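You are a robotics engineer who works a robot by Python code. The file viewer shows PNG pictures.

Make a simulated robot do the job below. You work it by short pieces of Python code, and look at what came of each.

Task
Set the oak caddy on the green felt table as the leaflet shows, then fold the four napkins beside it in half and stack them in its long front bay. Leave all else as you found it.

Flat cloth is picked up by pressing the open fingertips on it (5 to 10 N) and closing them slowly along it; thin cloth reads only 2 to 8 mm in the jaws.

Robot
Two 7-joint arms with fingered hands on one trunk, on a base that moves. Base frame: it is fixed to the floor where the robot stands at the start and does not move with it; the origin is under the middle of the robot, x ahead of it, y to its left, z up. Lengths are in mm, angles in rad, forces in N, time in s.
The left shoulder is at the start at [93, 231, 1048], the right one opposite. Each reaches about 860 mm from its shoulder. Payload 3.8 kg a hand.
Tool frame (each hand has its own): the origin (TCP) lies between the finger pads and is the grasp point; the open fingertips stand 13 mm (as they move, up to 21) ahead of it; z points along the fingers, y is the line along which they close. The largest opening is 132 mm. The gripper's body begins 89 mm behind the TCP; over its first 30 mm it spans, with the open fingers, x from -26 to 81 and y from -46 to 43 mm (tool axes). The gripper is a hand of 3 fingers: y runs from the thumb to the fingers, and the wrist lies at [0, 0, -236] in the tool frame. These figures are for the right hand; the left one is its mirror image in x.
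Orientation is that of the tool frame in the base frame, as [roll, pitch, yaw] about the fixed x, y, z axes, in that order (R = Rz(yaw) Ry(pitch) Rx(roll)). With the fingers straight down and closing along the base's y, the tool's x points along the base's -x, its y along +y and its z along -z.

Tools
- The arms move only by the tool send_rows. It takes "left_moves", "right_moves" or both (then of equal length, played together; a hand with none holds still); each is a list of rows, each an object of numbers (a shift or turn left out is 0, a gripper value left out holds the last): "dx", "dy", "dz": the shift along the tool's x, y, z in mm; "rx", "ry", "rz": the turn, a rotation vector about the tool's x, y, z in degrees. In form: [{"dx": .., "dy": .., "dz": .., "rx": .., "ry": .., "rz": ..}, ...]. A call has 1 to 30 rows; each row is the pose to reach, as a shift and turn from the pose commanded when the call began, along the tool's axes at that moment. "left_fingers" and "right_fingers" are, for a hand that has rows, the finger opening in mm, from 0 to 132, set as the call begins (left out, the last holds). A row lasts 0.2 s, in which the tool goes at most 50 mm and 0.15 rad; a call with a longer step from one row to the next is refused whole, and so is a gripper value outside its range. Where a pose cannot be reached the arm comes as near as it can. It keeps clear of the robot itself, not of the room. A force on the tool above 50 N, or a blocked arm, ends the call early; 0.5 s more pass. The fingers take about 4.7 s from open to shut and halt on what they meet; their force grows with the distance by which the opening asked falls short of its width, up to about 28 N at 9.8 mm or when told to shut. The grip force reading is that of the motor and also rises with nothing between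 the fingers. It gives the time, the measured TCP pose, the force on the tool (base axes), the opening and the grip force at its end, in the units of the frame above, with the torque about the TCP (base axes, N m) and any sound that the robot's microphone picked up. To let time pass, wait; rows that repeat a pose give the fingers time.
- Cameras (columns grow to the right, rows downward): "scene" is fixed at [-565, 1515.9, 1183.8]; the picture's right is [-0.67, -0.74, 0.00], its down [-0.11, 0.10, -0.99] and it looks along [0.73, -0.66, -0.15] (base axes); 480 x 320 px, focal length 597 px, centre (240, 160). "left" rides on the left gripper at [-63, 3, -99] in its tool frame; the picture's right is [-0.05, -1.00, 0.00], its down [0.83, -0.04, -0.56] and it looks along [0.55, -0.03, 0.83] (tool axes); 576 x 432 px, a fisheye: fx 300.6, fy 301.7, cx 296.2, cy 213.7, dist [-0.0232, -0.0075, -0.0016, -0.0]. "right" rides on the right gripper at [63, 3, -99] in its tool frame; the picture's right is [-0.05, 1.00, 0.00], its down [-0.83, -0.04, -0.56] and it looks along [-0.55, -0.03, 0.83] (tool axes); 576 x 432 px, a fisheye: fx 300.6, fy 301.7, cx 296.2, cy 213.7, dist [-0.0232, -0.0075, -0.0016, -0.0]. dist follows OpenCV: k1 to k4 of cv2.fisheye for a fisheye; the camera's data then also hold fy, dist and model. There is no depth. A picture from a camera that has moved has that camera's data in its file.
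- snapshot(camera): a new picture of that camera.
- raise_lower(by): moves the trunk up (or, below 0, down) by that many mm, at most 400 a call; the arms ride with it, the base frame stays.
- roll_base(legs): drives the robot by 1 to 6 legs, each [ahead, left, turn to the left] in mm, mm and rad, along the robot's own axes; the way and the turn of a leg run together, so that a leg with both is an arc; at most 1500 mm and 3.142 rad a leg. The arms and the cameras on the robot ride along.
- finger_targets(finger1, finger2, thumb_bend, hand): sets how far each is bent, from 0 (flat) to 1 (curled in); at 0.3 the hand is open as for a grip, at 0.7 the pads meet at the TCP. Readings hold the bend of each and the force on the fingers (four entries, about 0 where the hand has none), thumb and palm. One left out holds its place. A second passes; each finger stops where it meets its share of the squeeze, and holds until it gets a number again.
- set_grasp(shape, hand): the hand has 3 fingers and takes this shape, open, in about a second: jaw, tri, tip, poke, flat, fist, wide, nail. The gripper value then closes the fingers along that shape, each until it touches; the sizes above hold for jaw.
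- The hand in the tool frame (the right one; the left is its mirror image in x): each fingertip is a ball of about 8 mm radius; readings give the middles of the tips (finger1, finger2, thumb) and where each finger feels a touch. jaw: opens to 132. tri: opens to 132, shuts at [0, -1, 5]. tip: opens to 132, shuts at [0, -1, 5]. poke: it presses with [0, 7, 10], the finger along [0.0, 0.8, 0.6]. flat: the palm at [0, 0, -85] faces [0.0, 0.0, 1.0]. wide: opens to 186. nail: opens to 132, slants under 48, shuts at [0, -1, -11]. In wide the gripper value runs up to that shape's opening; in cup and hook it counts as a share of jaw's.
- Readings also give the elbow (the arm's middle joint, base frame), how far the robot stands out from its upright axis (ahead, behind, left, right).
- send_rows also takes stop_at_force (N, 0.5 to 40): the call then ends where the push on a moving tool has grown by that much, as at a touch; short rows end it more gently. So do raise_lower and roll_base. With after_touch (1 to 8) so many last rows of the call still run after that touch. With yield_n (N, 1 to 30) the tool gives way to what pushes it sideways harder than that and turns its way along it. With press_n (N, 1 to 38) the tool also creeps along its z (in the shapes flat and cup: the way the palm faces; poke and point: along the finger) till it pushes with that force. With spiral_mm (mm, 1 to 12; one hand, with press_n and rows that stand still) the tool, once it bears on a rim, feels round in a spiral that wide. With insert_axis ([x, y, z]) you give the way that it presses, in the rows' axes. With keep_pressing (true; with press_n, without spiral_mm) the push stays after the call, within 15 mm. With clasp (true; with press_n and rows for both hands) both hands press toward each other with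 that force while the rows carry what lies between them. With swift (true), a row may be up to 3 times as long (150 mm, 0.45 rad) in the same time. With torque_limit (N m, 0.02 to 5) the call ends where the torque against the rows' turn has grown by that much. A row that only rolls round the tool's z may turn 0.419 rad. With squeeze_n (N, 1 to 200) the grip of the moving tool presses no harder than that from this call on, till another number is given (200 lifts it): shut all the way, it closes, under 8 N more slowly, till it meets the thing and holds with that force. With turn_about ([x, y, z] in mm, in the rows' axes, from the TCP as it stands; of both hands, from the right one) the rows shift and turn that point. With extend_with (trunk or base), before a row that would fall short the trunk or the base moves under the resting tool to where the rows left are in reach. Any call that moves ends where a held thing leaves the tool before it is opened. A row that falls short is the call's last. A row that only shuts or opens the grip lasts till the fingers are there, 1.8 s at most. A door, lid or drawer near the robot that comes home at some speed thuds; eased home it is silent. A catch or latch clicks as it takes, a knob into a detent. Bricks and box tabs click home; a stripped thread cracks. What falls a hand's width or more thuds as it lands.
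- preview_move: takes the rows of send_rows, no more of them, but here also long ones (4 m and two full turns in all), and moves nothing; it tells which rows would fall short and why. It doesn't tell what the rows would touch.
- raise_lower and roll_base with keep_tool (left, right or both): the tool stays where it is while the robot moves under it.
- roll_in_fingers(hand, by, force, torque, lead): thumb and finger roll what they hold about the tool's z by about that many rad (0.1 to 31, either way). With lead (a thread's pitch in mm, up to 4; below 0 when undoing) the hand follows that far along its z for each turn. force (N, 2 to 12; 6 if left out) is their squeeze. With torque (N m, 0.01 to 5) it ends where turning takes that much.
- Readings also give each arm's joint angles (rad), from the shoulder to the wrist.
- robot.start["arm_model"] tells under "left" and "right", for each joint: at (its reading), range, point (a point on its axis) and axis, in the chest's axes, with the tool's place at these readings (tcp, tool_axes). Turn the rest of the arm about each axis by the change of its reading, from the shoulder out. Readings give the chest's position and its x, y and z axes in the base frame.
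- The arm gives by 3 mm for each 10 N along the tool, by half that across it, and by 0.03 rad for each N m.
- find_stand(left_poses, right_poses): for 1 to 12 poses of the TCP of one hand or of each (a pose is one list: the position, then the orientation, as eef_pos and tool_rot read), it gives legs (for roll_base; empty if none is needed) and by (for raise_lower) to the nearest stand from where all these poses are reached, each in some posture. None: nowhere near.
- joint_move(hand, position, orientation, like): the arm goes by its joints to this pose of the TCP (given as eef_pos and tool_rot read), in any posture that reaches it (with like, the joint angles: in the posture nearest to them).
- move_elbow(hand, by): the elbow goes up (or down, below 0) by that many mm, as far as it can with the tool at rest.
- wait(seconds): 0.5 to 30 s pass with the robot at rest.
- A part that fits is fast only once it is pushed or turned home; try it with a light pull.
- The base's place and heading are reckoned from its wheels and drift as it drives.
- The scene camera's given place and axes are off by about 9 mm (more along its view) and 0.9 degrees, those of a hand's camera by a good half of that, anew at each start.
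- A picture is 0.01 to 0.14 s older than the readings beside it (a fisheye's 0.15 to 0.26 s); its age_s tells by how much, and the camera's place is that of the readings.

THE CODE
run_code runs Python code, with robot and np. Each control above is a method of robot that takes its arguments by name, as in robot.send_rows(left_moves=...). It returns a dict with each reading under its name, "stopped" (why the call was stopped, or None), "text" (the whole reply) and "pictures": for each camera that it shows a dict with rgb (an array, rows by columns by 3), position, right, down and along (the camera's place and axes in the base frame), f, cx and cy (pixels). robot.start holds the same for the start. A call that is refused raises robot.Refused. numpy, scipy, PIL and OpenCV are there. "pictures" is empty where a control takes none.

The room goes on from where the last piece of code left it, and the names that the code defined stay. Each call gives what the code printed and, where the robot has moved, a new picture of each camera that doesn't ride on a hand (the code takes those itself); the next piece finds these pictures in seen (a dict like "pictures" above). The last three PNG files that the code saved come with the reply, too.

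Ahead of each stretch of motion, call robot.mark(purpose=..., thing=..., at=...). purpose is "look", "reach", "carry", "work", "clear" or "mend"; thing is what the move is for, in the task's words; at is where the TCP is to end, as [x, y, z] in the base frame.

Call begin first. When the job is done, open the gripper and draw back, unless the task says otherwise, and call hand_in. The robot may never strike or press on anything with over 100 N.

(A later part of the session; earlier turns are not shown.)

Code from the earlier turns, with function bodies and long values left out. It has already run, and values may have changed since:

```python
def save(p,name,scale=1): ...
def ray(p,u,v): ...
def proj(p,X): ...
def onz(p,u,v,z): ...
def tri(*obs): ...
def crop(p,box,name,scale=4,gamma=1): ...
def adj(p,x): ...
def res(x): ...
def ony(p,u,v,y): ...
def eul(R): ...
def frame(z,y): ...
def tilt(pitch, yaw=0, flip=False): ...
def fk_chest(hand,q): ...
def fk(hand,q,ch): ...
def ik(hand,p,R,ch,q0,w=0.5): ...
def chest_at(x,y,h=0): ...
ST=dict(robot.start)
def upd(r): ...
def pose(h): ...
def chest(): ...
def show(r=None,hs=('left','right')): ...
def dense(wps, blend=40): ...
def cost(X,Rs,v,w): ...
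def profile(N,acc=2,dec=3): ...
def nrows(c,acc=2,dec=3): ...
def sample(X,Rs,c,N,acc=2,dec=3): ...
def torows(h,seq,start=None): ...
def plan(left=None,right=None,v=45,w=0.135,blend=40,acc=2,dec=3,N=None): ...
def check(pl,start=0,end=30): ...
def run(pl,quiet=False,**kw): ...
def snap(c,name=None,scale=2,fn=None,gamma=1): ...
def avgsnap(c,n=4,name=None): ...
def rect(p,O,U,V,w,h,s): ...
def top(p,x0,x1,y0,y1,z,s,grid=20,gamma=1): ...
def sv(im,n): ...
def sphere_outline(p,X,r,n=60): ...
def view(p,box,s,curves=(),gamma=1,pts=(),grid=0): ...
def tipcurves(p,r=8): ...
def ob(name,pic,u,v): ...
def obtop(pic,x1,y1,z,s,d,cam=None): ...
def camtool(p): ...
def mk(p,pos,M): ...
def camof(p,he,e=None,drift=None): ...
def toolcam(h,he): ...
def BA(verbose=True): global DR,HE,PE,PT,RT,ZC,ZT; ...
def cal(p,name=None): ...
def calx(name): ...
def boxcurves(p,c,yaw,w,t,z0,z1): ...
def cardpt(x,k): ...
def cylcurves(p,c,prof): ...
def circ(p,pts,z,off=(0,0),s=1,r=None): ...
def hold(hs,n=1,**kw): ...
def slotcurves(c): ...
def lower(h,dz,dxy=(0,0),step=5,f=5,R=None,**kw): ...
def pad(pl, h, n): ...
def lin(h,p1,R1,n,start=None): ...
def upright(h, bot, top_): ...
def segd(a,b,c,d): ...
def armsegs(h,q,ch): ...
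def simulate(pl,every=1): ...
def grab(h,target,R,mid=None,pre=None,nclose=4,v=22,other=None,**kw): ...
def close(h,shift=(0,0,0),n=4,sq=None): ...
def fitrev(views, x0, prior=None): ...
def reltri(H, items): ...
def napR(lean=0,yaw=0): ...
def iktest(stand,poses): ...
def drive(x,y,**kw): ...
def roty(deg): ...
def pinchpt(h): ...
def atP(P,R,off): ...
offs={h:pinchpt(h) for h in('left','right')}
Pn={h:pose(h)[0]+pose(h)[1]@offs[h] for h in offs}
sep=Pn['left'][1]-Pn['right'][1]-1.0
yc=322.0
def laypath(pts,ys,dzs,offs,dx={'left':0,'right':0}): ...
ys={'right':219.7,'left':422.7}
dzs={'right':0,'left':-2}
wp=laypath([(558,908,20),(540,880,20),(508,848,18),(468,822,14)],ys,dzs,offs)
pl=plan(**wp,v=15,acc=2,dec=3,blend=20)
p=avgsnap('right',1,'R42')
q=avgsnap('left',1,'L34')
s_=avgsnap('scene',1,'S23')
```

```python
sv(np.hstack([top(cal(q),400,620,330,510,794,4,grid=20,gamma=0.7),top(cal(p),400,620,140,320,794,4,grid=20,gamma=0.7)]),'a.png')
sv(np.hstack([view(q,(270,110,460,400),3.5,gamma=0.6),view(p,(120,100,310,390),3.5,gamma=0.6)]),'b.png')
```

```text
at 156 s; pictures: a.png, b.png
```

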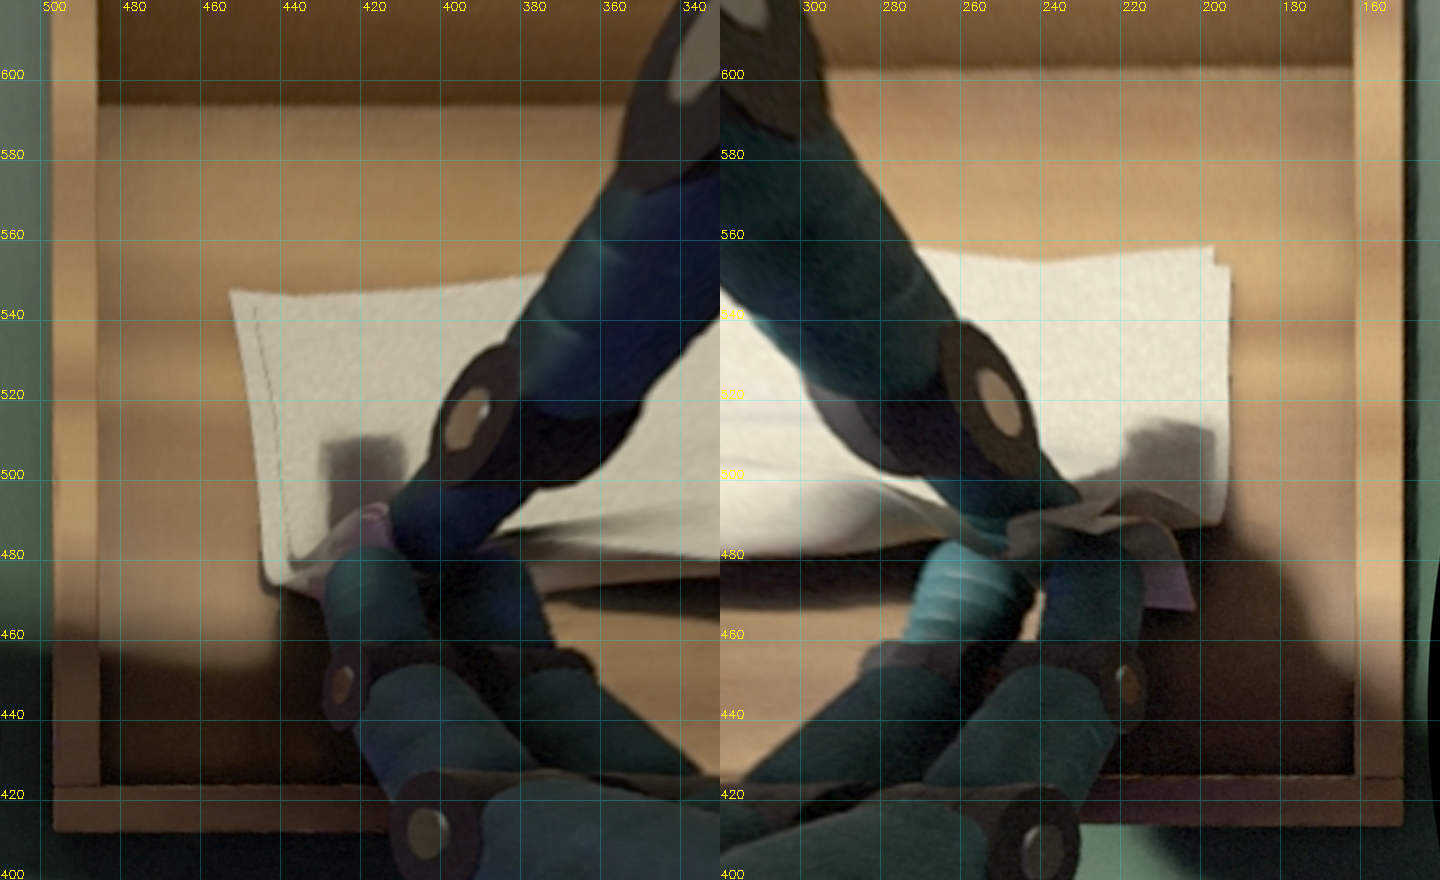

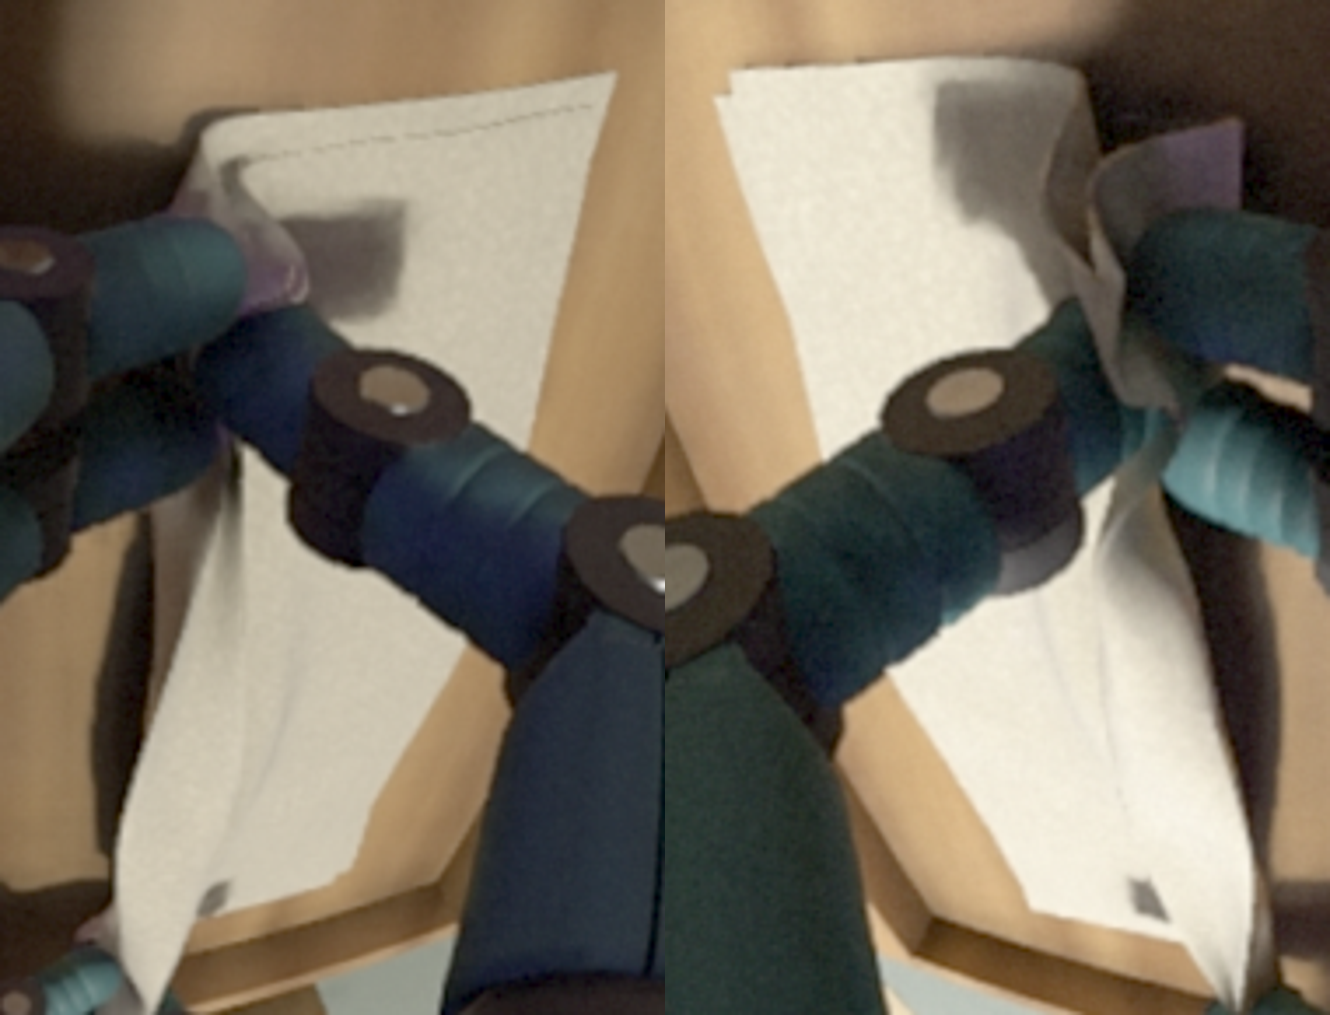

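```python
ys={'right':218.5,'left':421.5};dzs={'right':0,'left':-1.5}
wp=laypath([(500,862,20),(545,908,29),(591,916,35)],ys,dzs,offs)
pl=plan(**wp,v=20,acc=2,dec=5,blend=25);check(pl)
robot.mark(purpose='mend',thing='white napkin: lay it farther back in the bay',at=list(wp['right'][-1][0]))
r=run(pl)
p=avgsnap('right',1,'R43');q=avgsnap('left',1,'L35');s_=avgsnap('scene',1,'S24')
sv(np.hstack([view(x,(0,0,576,432),1.3,gamma=0.7) for x in (q,p)]),'b.png');sv(view(s_,(200,150,380,260),6,gamma=0.6),'c.png')
sv(np.hstack([top(cal(q),480,680,350,510,800,4,grid=20,gamma=0.7),top(cal(p),480,680,140,300,800,4,grid=20,gamma=0.7)]),'a.png')
```

```text
rows 12 preview: every row is in reach
left fingertips at the last pose, as now bent (base frame): [[586.0, 434.0, 911.0], [587.0, 410.0, 910.0], [597.0, 422.0, 917.0]]
right fingertips at the last pose, as now bent (base frame): [[585.0, 206.0, 912.0], [586.0, 230.0, 911.0], [596.0, 218.0, 918.0]]
t 159.0 stopped: None
  left [579.8 422.2 908.2] [-2.538, 0.0, -1.571] F [-0.2, -1.3, 0.3] M [0.02, 0.01, -0.04] w 7.3 gf 21.9 q [ 2.49  0.61 -1.65  1.65 -1.79  1.32  1.64]
  right [578.4 218.4 909.6] [-2.538, -0.003, -1.576] F [-0.3, 1.4, -0.2] M [-0.04, -0.06, 0.01] w 7.0 gf 21.7 q [ 1.96  1.56 -1.22  2.1   1.26 -1.27 -2.05]
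  | left joints allow a turn about the tool's z of: [4.538, -1.396]
  | right joints allow a turn about the tool's z of: [5.061, -0.873]
  | robot x, y, heading: [-3.2, 490.6, -0.005]
  | chest position: [47.4, 487.0, 1028.2]
at 160 s; pictures: scene, b.png, c.png, a.png
```

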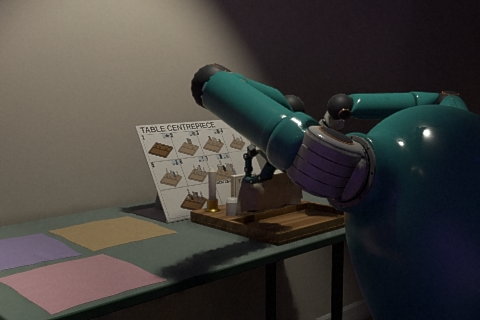

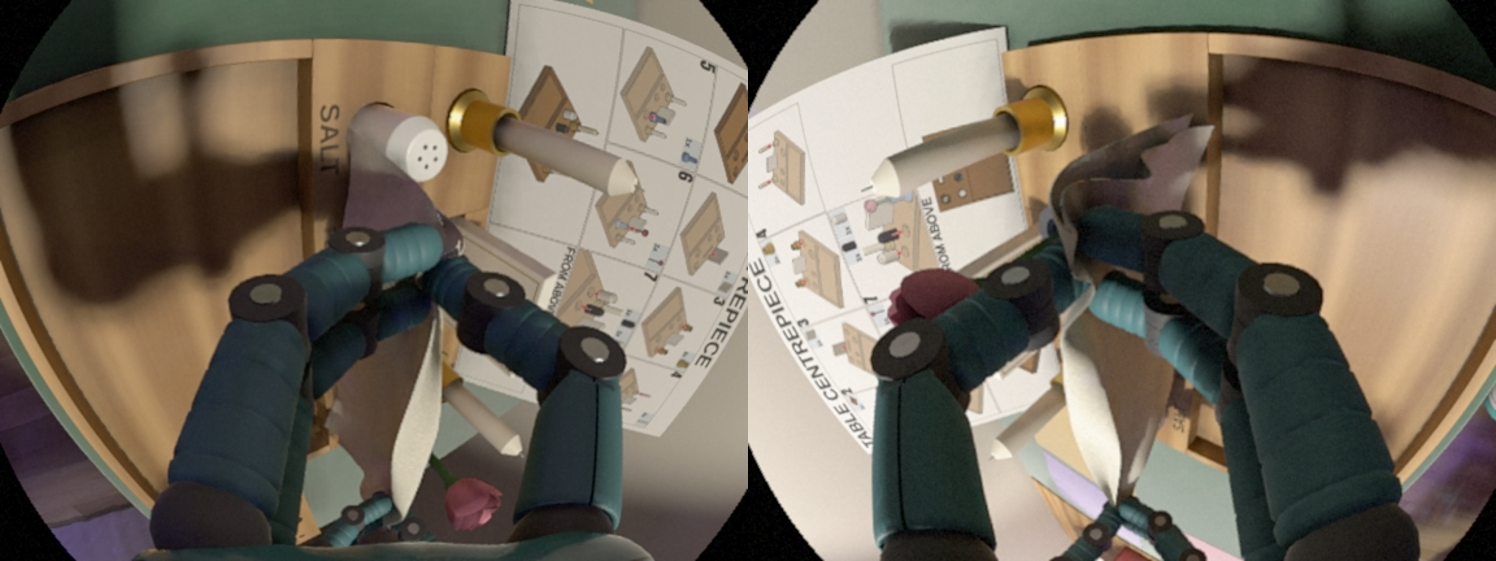

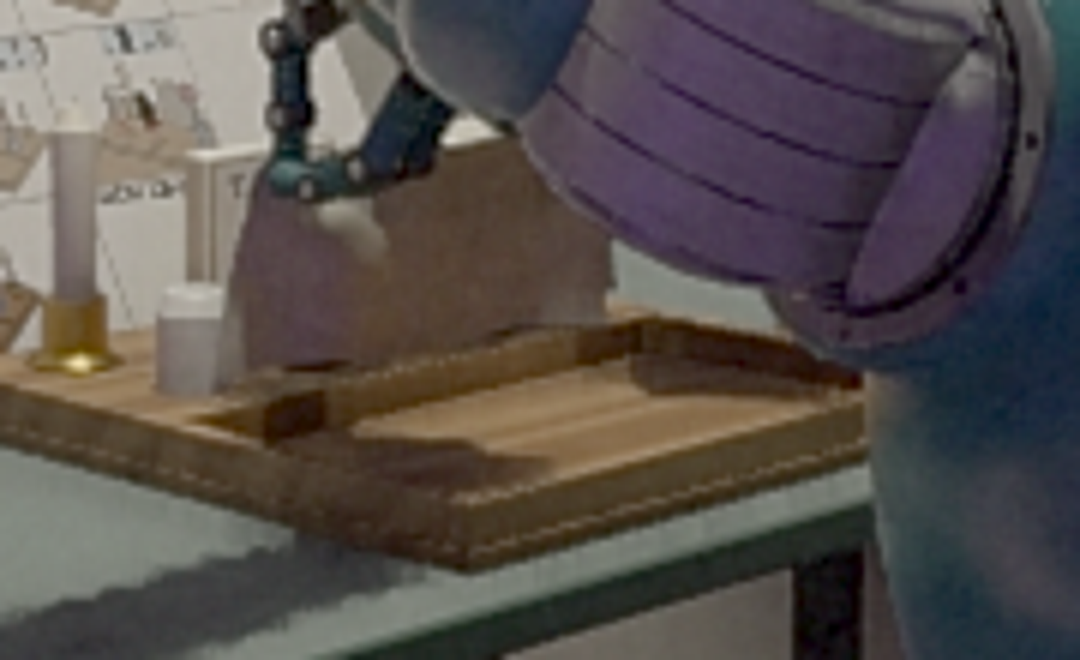

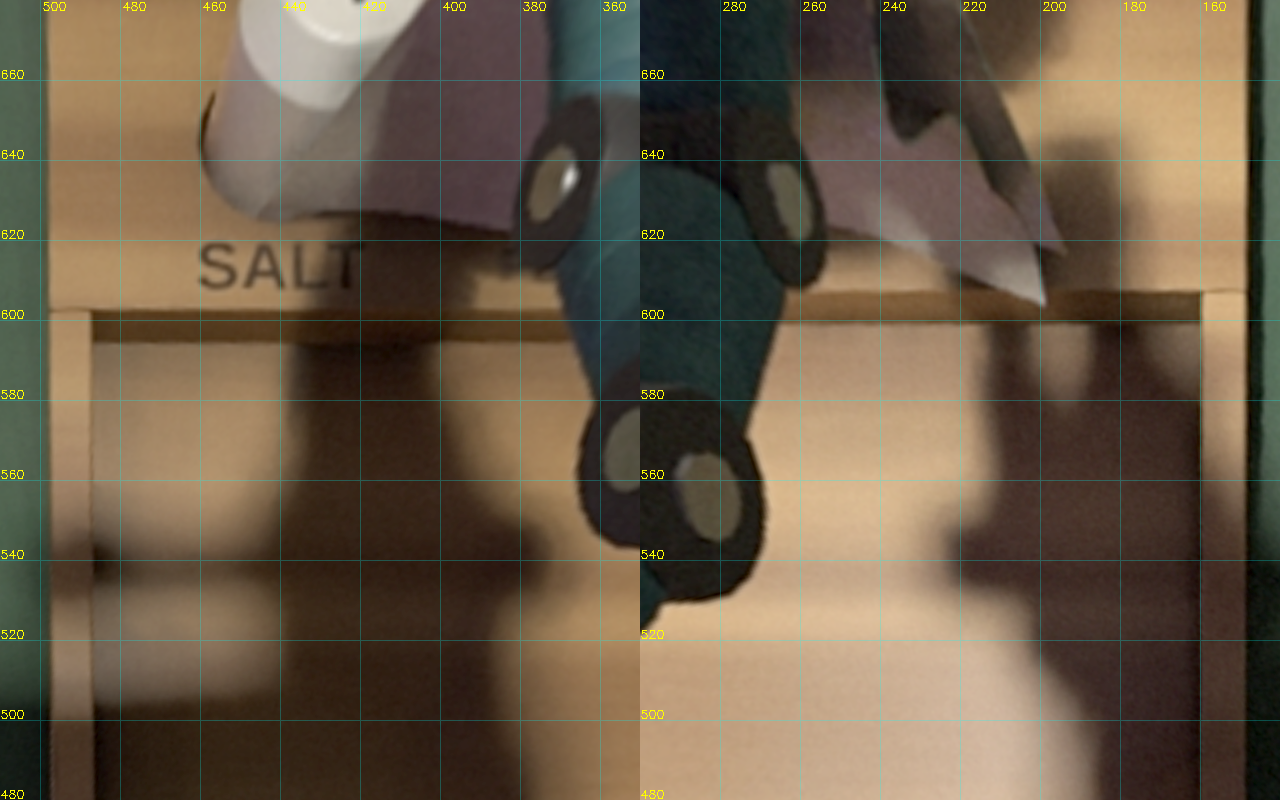

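```python
wp=laypath([(580,902,33),(530,852,25),(481,804,14)],ys,dzs,offs)
pl=plan(**wp,v=15,acc=2,dec=4,blend=20);check(pl)
robot.mark(purpose='carry',thing='folded white napkin: lay it in the front bay',at=list(wp['right'][-1][0]))
r=run(pl)
p=avgsnap('right',1,'R44');q=avgsnap('left',1,'L36');s_=avgsnap('scene',1,'S25')
sv(np.hstack([view(x,(0,0,576,432),1.3,gamma=0.7) for x in (q,p)]),'b.png');sv(view(s_,(200,160,380,270),6,gamma=0.6),'c.png')
sv(np.hstack([top(cal(q),400,620,330,510,794,4,grid=20,gamma=0.7),top(cal(p),400,620,140,320,794,4,grid=20,gamma=0.7)]),'a.png')
```

```text
rows 14 preview: every row is in reach
left fingertips at the last pose, as now bent (base frame): [[475.0, 433.0, 801.0], [476.0, 409.0, 800.0], [487.0, 421.0, 803.0]]
right fingertips at the last pose, as now bent (base frame): [[475.0, 206.0, 802.0], [475.0, 230.0, 801.0], [487.0, 218.0, 804.0]]
t 162.7 stopped: None
  left [468.1 420.7 801.3] [-2.894, -0.007, -1.568] F [0.1, -1.3, 1.4] M [0.04, -0.07, -0.02] w 7.3 gf 22.1 q [ 2.32  0.57 -1.61  1.79 -1.63  1.31  1.75]
  right [467.  218.2 802.9] [-2.894, 0.0, -1.569] F [0.2, 1.6, 1.6] M [-0.03, -0.03, 0.03] w 7.0 gf 22.2 q [ 1.8   1.6  -1.27  2.26  1.42 -1.29 -2.  ]
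  | left joints allow a turn about the tool's z of: [4.712, -1.222]
  | right joints allow a turn about the tool's z of: [4.887, -0.873]
  | robot x, y, heading: [-3.2, 490.6, -0.005]
  | chest position: [47.2, 487.0, 1028.3]
at 163 s; pictures: scene, b.png, c.png, a.png
```

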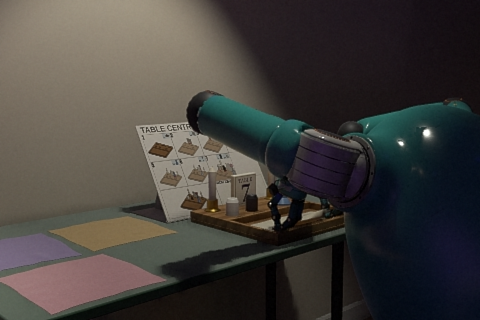

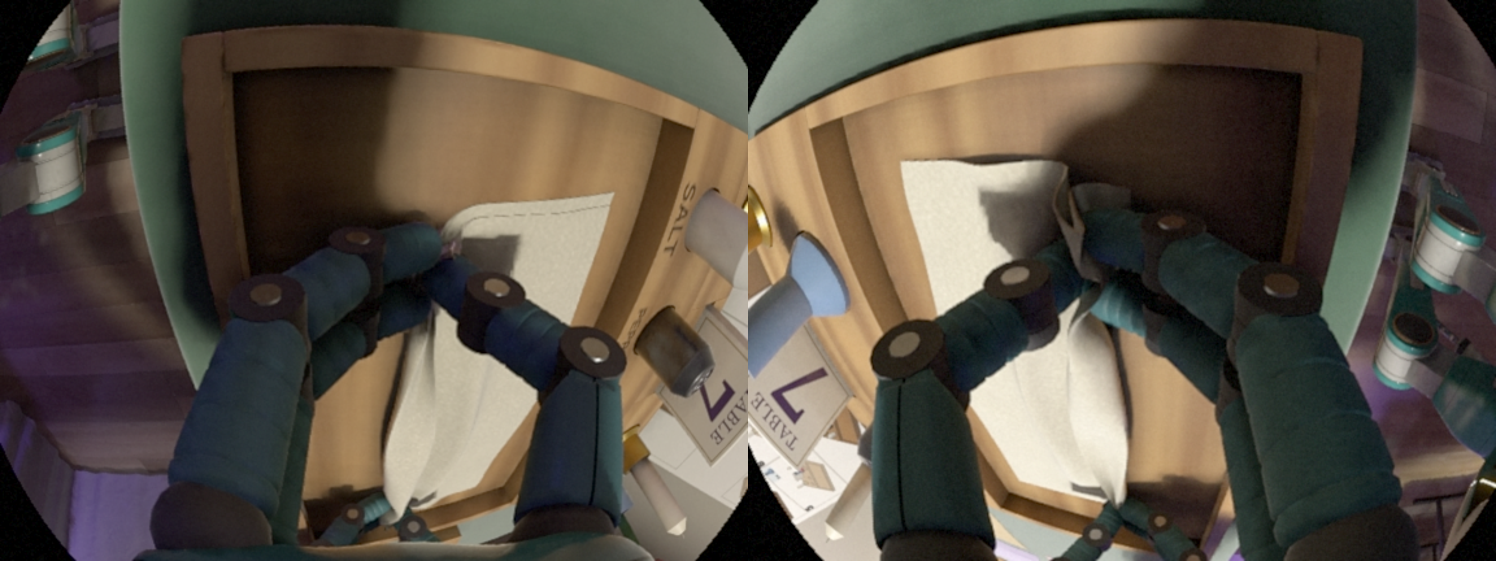

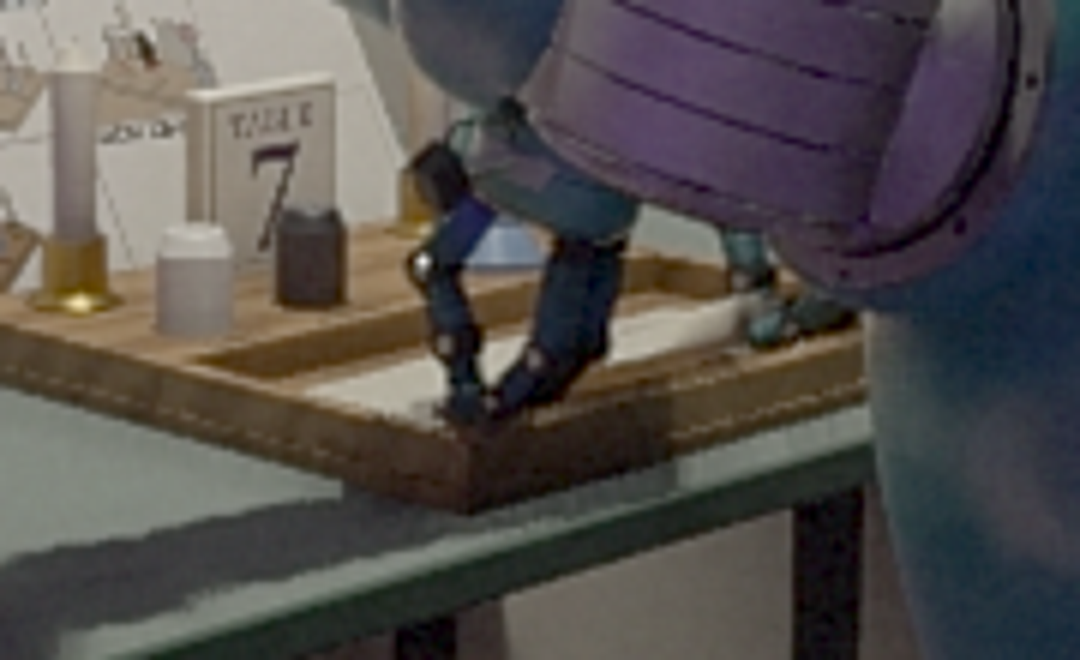

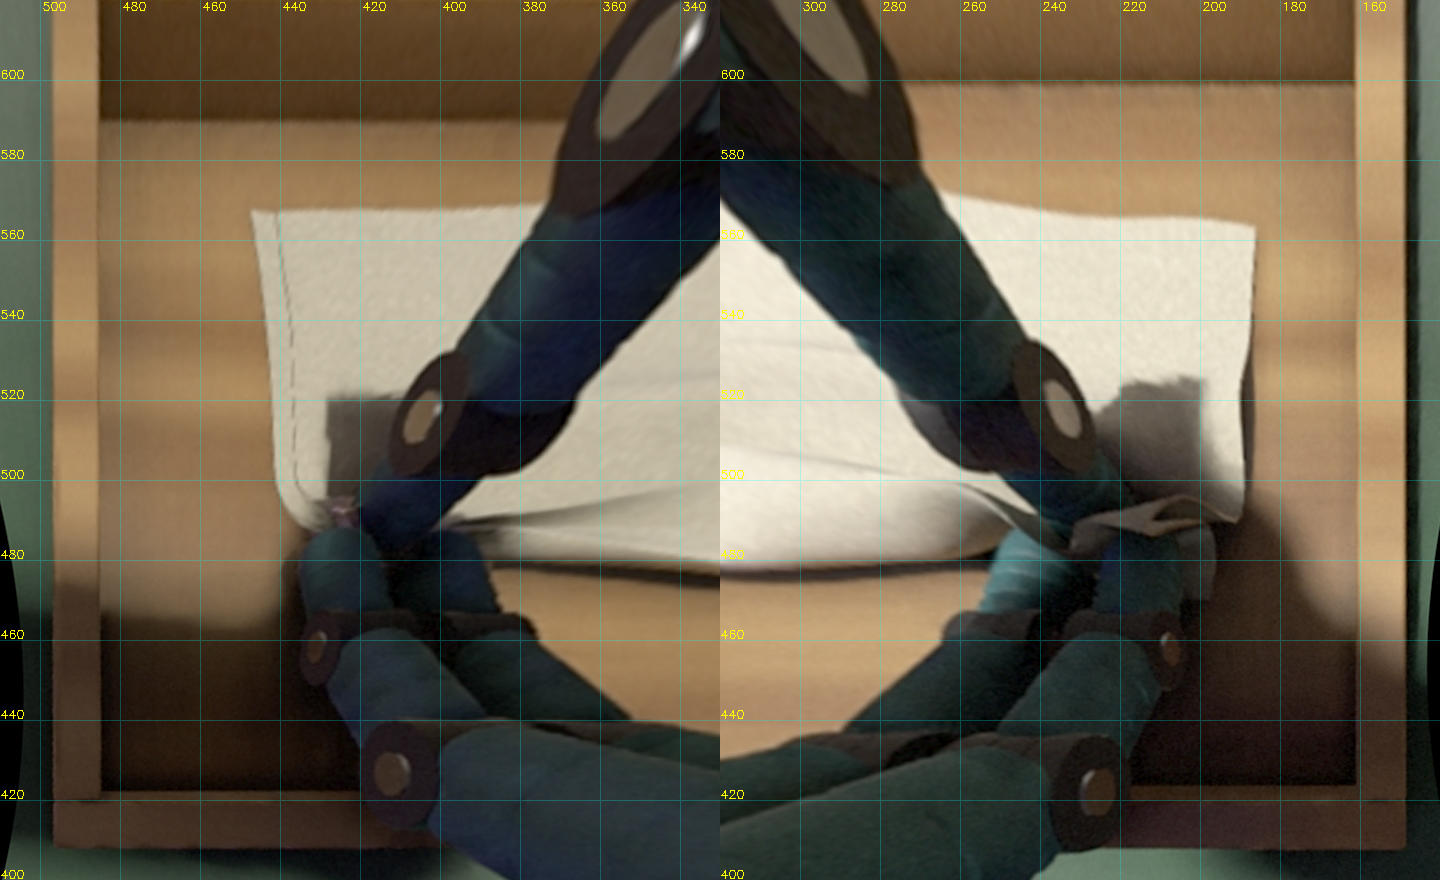

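```python
rel=[(481,806,12),(481,808,8),(481,810,4),(481,811,2),(481,811,2),(481,811,2),(481,811,2)]
pl={h:[atP([x,ys[h],z+dzs[h]],napR(l),offs[h]) for x,z,l in rel] for h in ys}
robot.mark(purpose='clear',thing='white napkin',at=list(pl['right'][-1][0]))
r=run(pl,left_fingers=24,right_fingers=24)
for h in('left','right'):print(ST[h+'_fingertips'])
p=avgsnap('right',1,'R45');q=avgsnap('left',1,'L37');s_=avgsnap('scene',1,'S26')
sv(np.hstack([view(q,(200,100,500,400),2.5,gamma=0.7),view(p,(90,100,390,400),2.5,gamma=0.7)]),'b.png');sv(view(s_,(200,160,380,270),6,gamma=0.6),'c.png')
sv(np.hstack([top(cal(q),400,620,330,510,794,4,grid=20,gamma=0.7),top(cal(p),400,620,140,320,794,4,grid=20,gamma=0.7)]),'a.png')
```

```text
t 164.1 stopped: None
  right [467.7 218.5 811.7] [-3.105, 0.0, -1.573] F [-0.1, 0.1, 0.0] M [-0.01, -0.02, 0.01] w 24.6 gf 0.0 q [ 1.85  1.51 -1.26  2.07  1.65 -1.45 -2.14]
  left [468.3 421.6 810. ] [-3.108, 0.004, -1.565] F [-0.2, -0.3, 0.2] M [0.05, -0.04, -0.01] w 24.6 gf 0.2 q [ 2.29  0.57 -1.56  1.61 -1.39  1.36  1.52]
  | left joints allow a turn about the tool's z of: [4.538, -2.094]
  | right joints allow a turn about the tool's z of: [5.061, -0.873]
  | robot x, y, heading: [-3.3, 490.6, -0.005]
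  | chest position: [47.5, 487.3, 1027.1]
[[-12.1, 19.7, 5.5], [11.9, 20.2, 4.5], [0.2, -20.7, 4.7]]
[[12.0, 20.3, 5.3], [-11.8, 20.4, 5.3], [-0.1, -21.0, 4.6]]
at 164 s; pictures: scene, b.png, c.png, a.png
```

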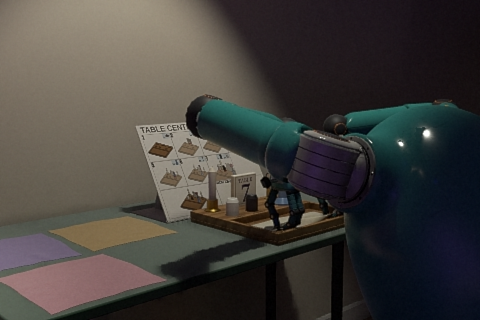

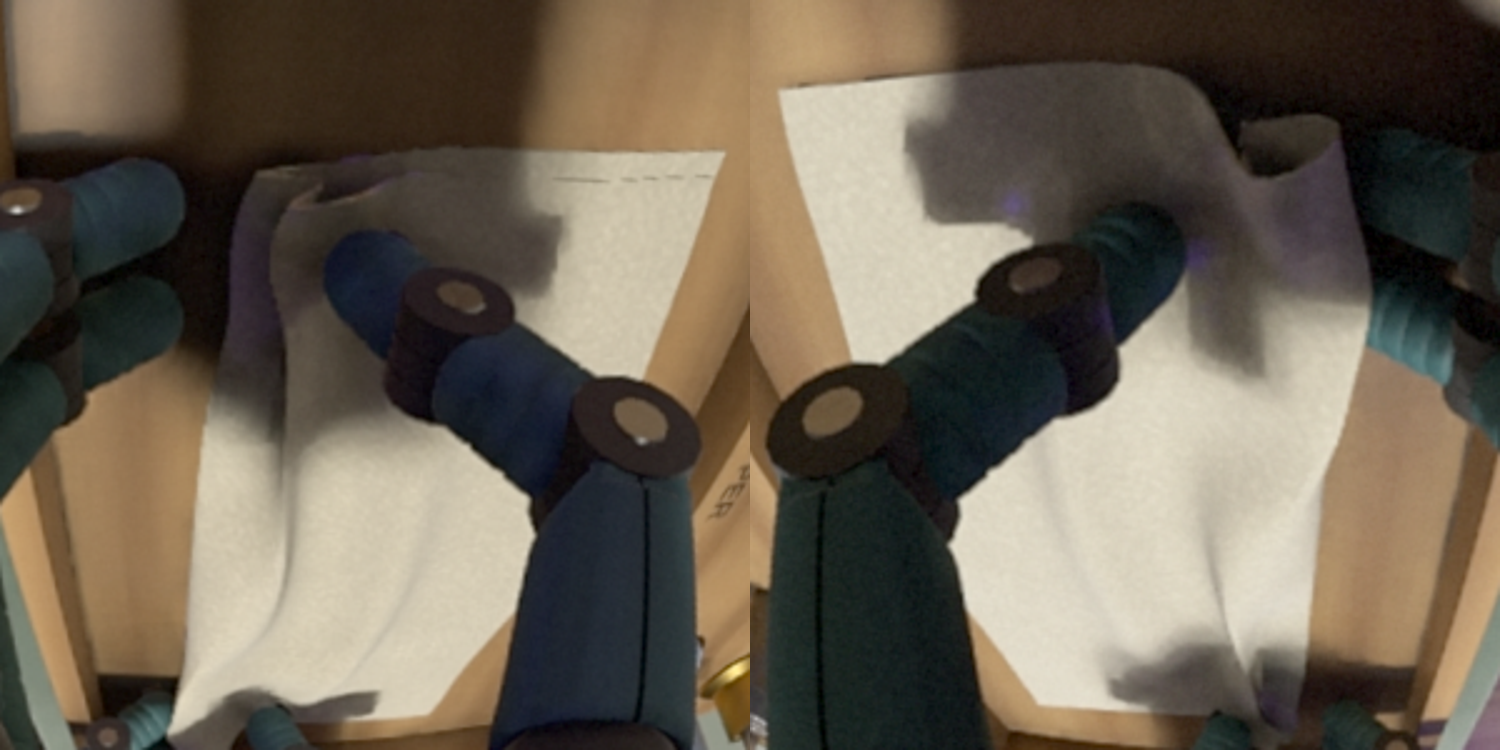

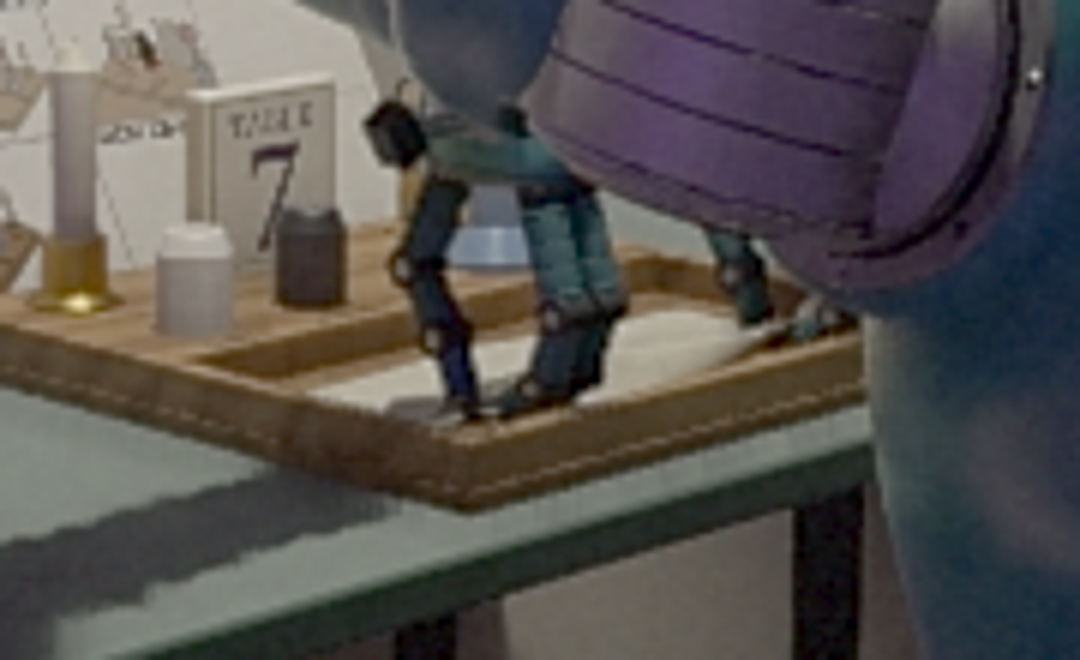

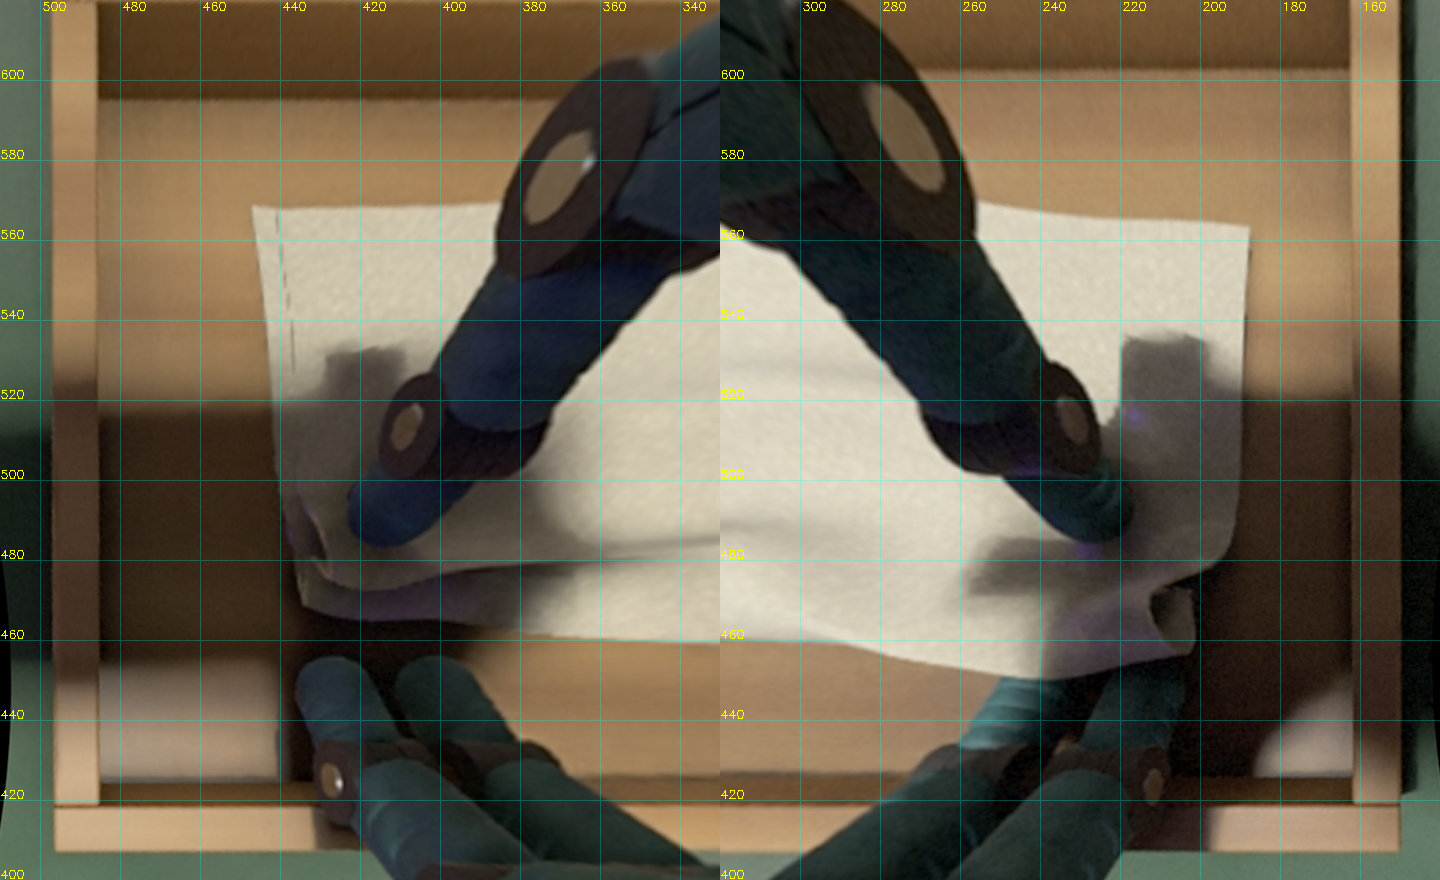

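```python
pl_,Rl_=pose('left');pr_,Rr_=pose('right')
wp={'right':[(pr_+[-4,0,22],napR(0)),(pr_+[5,10,90],napR(0)),([520,390,930],napR(0))],'left':[(pl_+[-4,0,22],napR(0)),(pl_+[5,10,90],napR(0)),([520,590,928],napR(0))]}
pl=plan(**wp,v=35,acc=4,dec=3,blend=[10,50]);check(pl)
robot.mark(purpose='clear',thing='white napkin',at=[520,390,930])
r=run(pl,left_fingers=44,right_fingers=44)
p=avgsnap('right',2,'R46');q=avgsnap('left',2,'L38');s_=avgsnap('scene',2,'S27')
sv(np.hstack([view(x,(0,0,576,432),1.3,gamma=0.7) for x in (q,p)]),'b.png');sv(view(s_,(200,160,380,270),6,gamma=0.6),'c.png')
sv(np.vstack([top(cal(x),400,620,140,510,795,3,grid=20,gamma=0.7) for x in (q,p)]),'a.png')
```

```text
rows 11 preview: every row is in reach
left fingertips at the last pose, as now bent (base frame): [[500.0, 602.0, 923.0], [500.0, 578.0, 923.0], [541.0, 590.0, 924.0]]
right fingertips at the last pose, as now bent (base frame): [[500.0, 378.0, 925.0], [500.0, 402.0, 925.0], [541.0, 390.0, 925.0]]
t 166.9 stopped: None
  left [519.7 589.9 928.7] [3.142, 0.0, -1.573] F [-0.7, -0.3, -0.1] M [0.04, -0.13, -0.01] w 44.2 gf 0.1 q [ 2.34  1.03 -1.44  1.66 -1.24  1.61  1.15]
  right [520.3 390.1 930.1] [3.138, 0.004, -1.571] F [-0.3, 0.1, -0.1] M [-0.01, -0.05, 0.01] w 44.0 gf 0.1 q [ 2.2   0.98 -1.23  1.64  1.81 -1.74 -1.96]
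  | left joints allow a turn about the tool's z of: [4.189, -1.92]
  | right joints allow a turn about the tool's z of: [5.061, -1.047]
  | robot x, y, heading: [-3.3, 490.6, -0.005]
  | chest position: [47.6, 487.0, 1027.9]
at 167 s; pictures: scene, b.png, c.png, a.png
```

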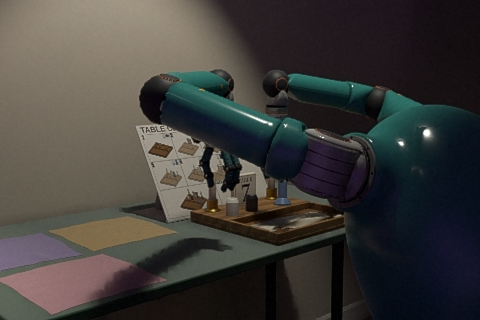

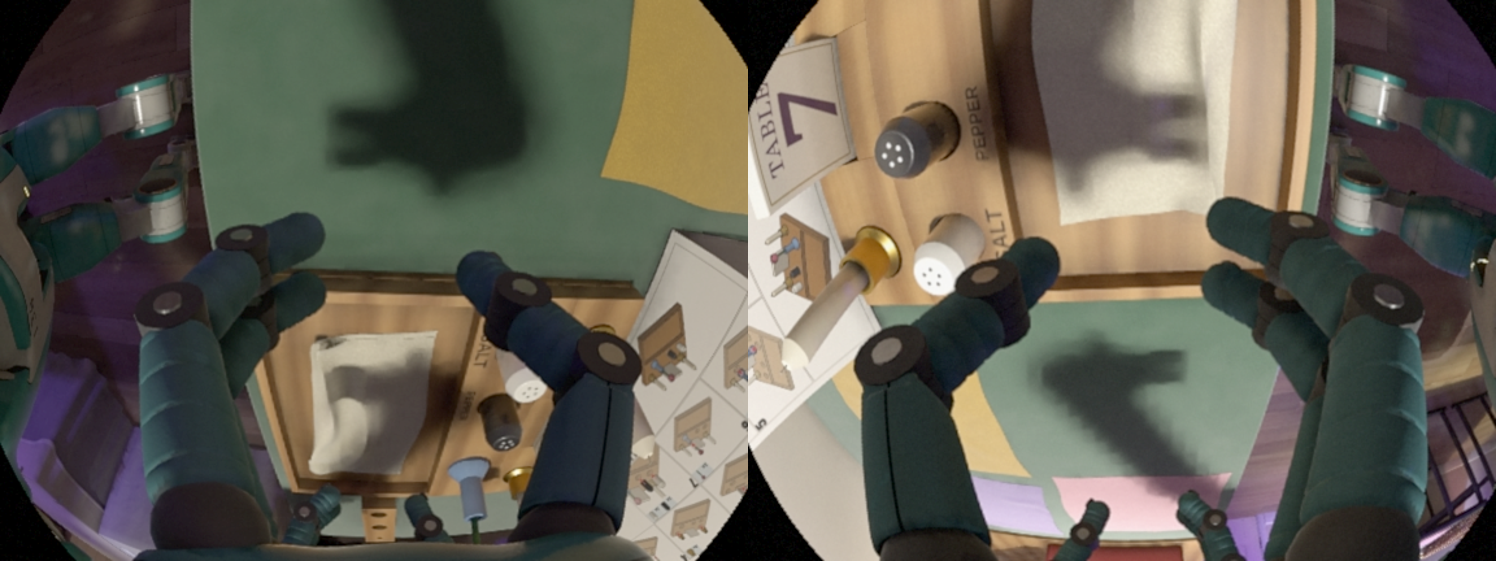

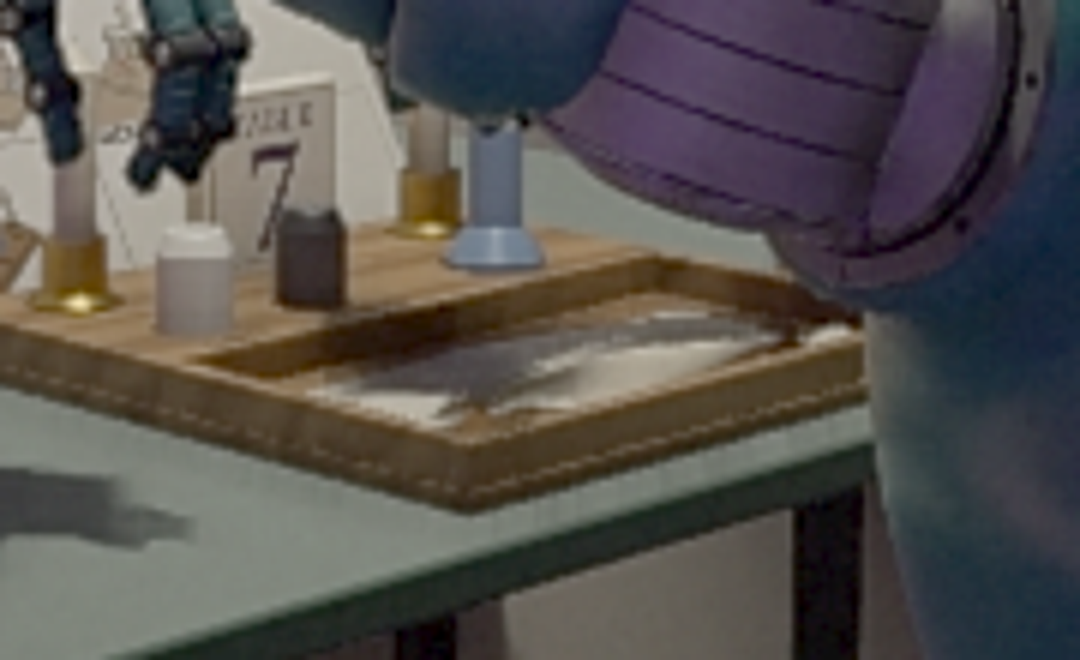

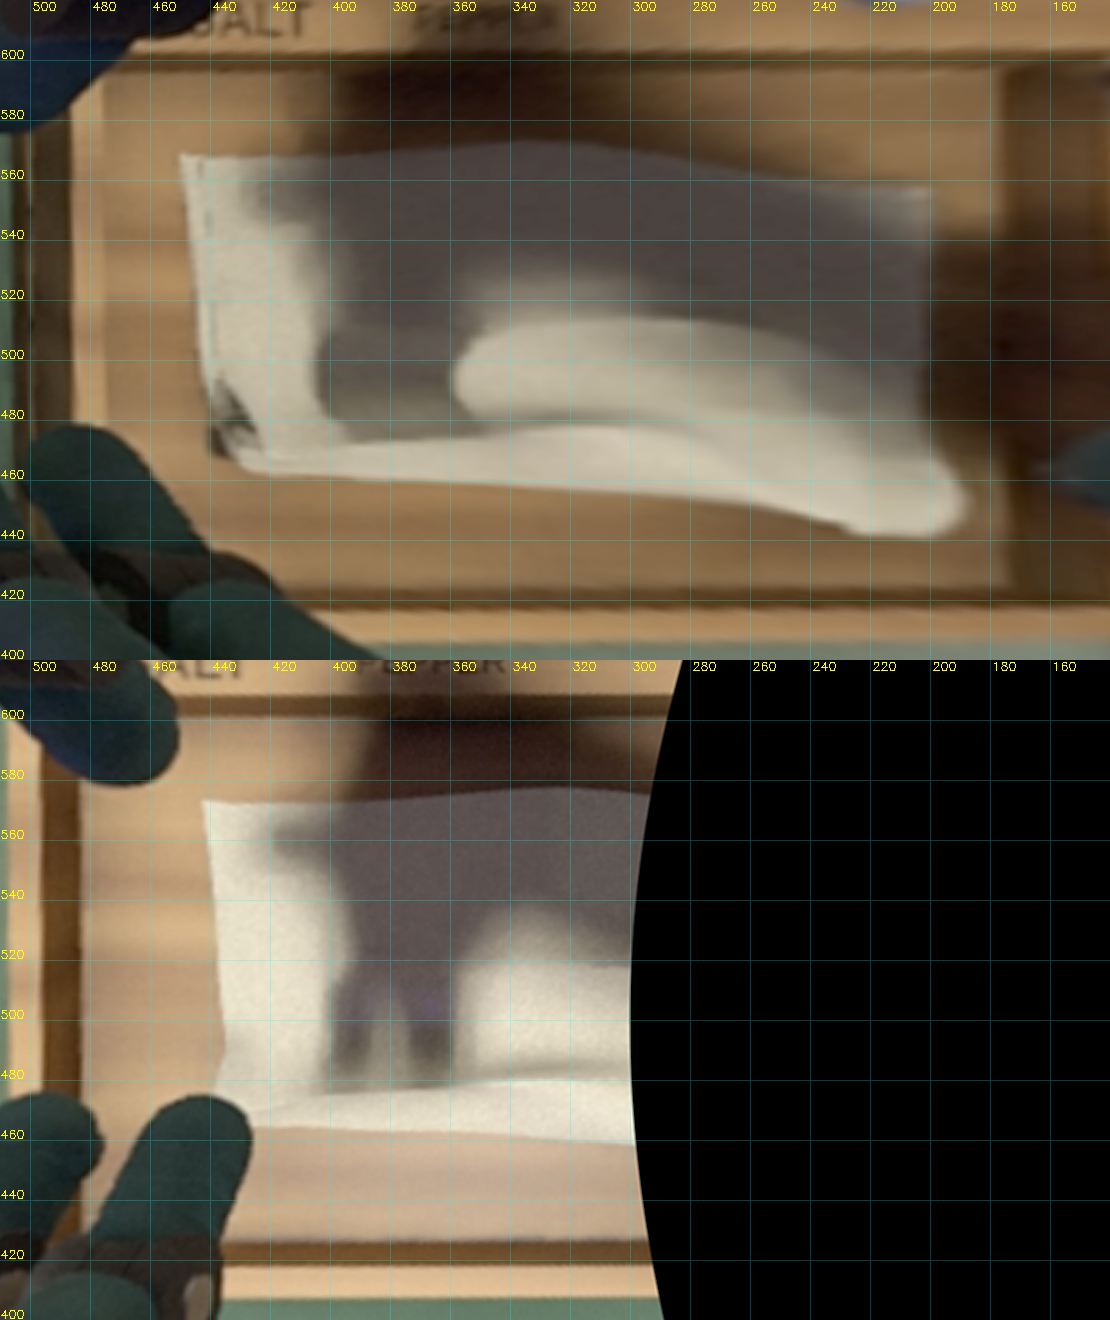

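```python
robot.mark(purpose='reach',thing='pink napkin',at=[524,860,850])
drive(0,959)
Rn=roty(1.0)@napR(0,0)
pl=plan(right=[([526,857,850],Rn)],left=[([522,1059,848],Rn)]);check(pl)
run(pl)
p=avgsnap('right',2,'R47');q=avgsnap('left',2,'L39')
sv(np.hstack([top(cal(q),370,690,950,1130,779.5,3,grid=20,gamma=0.8),top(cal(p),370,690,790,970,779.5,3,grid=20,gamma=0.8)]),'a.png')
sv(np.hstack([view(x,(0,0,576,432),1.3,gamma=0.7) for x in (q,p)]),'b.png')
```

```text
t 171.3 stopped: None
  left [ 522.7 1055.5  928.5] [3.142, -0.002, -1.573] F [-0.6, -0.2, 0.4] M [0.04, -0.1, 0.0] w 44.2 gf 0.0 q [ 2.33  1.03 -1.44  1.66 -1.24  1.61  1.15]
  right [522.7 855.5 930. ] [3.138, 0.002, -1.571] F [-0.6, 0.5, 0.2] M [-0.08, -0.1, 0.01] w 44.0 gf 0.0 q [ 2.2   0.98 -1.23  1.64  1.81 -1.74 -1.96]
  | robot x, y, heading: [-3.8, 950.4, -0.007]
  | chest position: [50.0, 952.6, 1028.1]
rows 5 preview: every row is in reach
left fingertips at the last pose, as now bent (base frame): [[492.0, 1070.0, 844.0], [492.0, 1046.0, 844.0], [553.0, 1058.0, 844.0]]
right fingertips at the last pose, as now bent (base frame): [[496.0, 844.0, 845.0], [496.0, 868.0, 845.0], [557.0, 856.0, 845.0]]
t 173.0 stopped: None
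  left [ 522.2 1058.   848.6] [3.124, 0.005, -1.573] F [-0.4, 0.2, 0.6] M [-0.03, -0.08, -0.01] w 44.2 gf 0.0 q [ 2.2   1.02 -1.48  1.72 -1.34  1.49  1.17]
  right [525.7 855.9 849.7] [3.126, 0.0, -1.573] F [-0.2, 0.0, 0.3] M [0.01, -0.04, 0.01] w 44.0 gf 0.1 q [ 2.06  0.95 -1.26  1.68  1.7  -1.62 -1.95]
  | left joints allow a turn about the tool's z of: [4.189, -1.92]
  | right joints allow a turn about the tool's z of: [5.061, -1.047]
  | robot x, y, heading: [-3.8, 950.1, -0.007]
  | chest position: [50.0, 951.4, 1028.0]
at 173 s; pictures: scene, a.png, b.png
```

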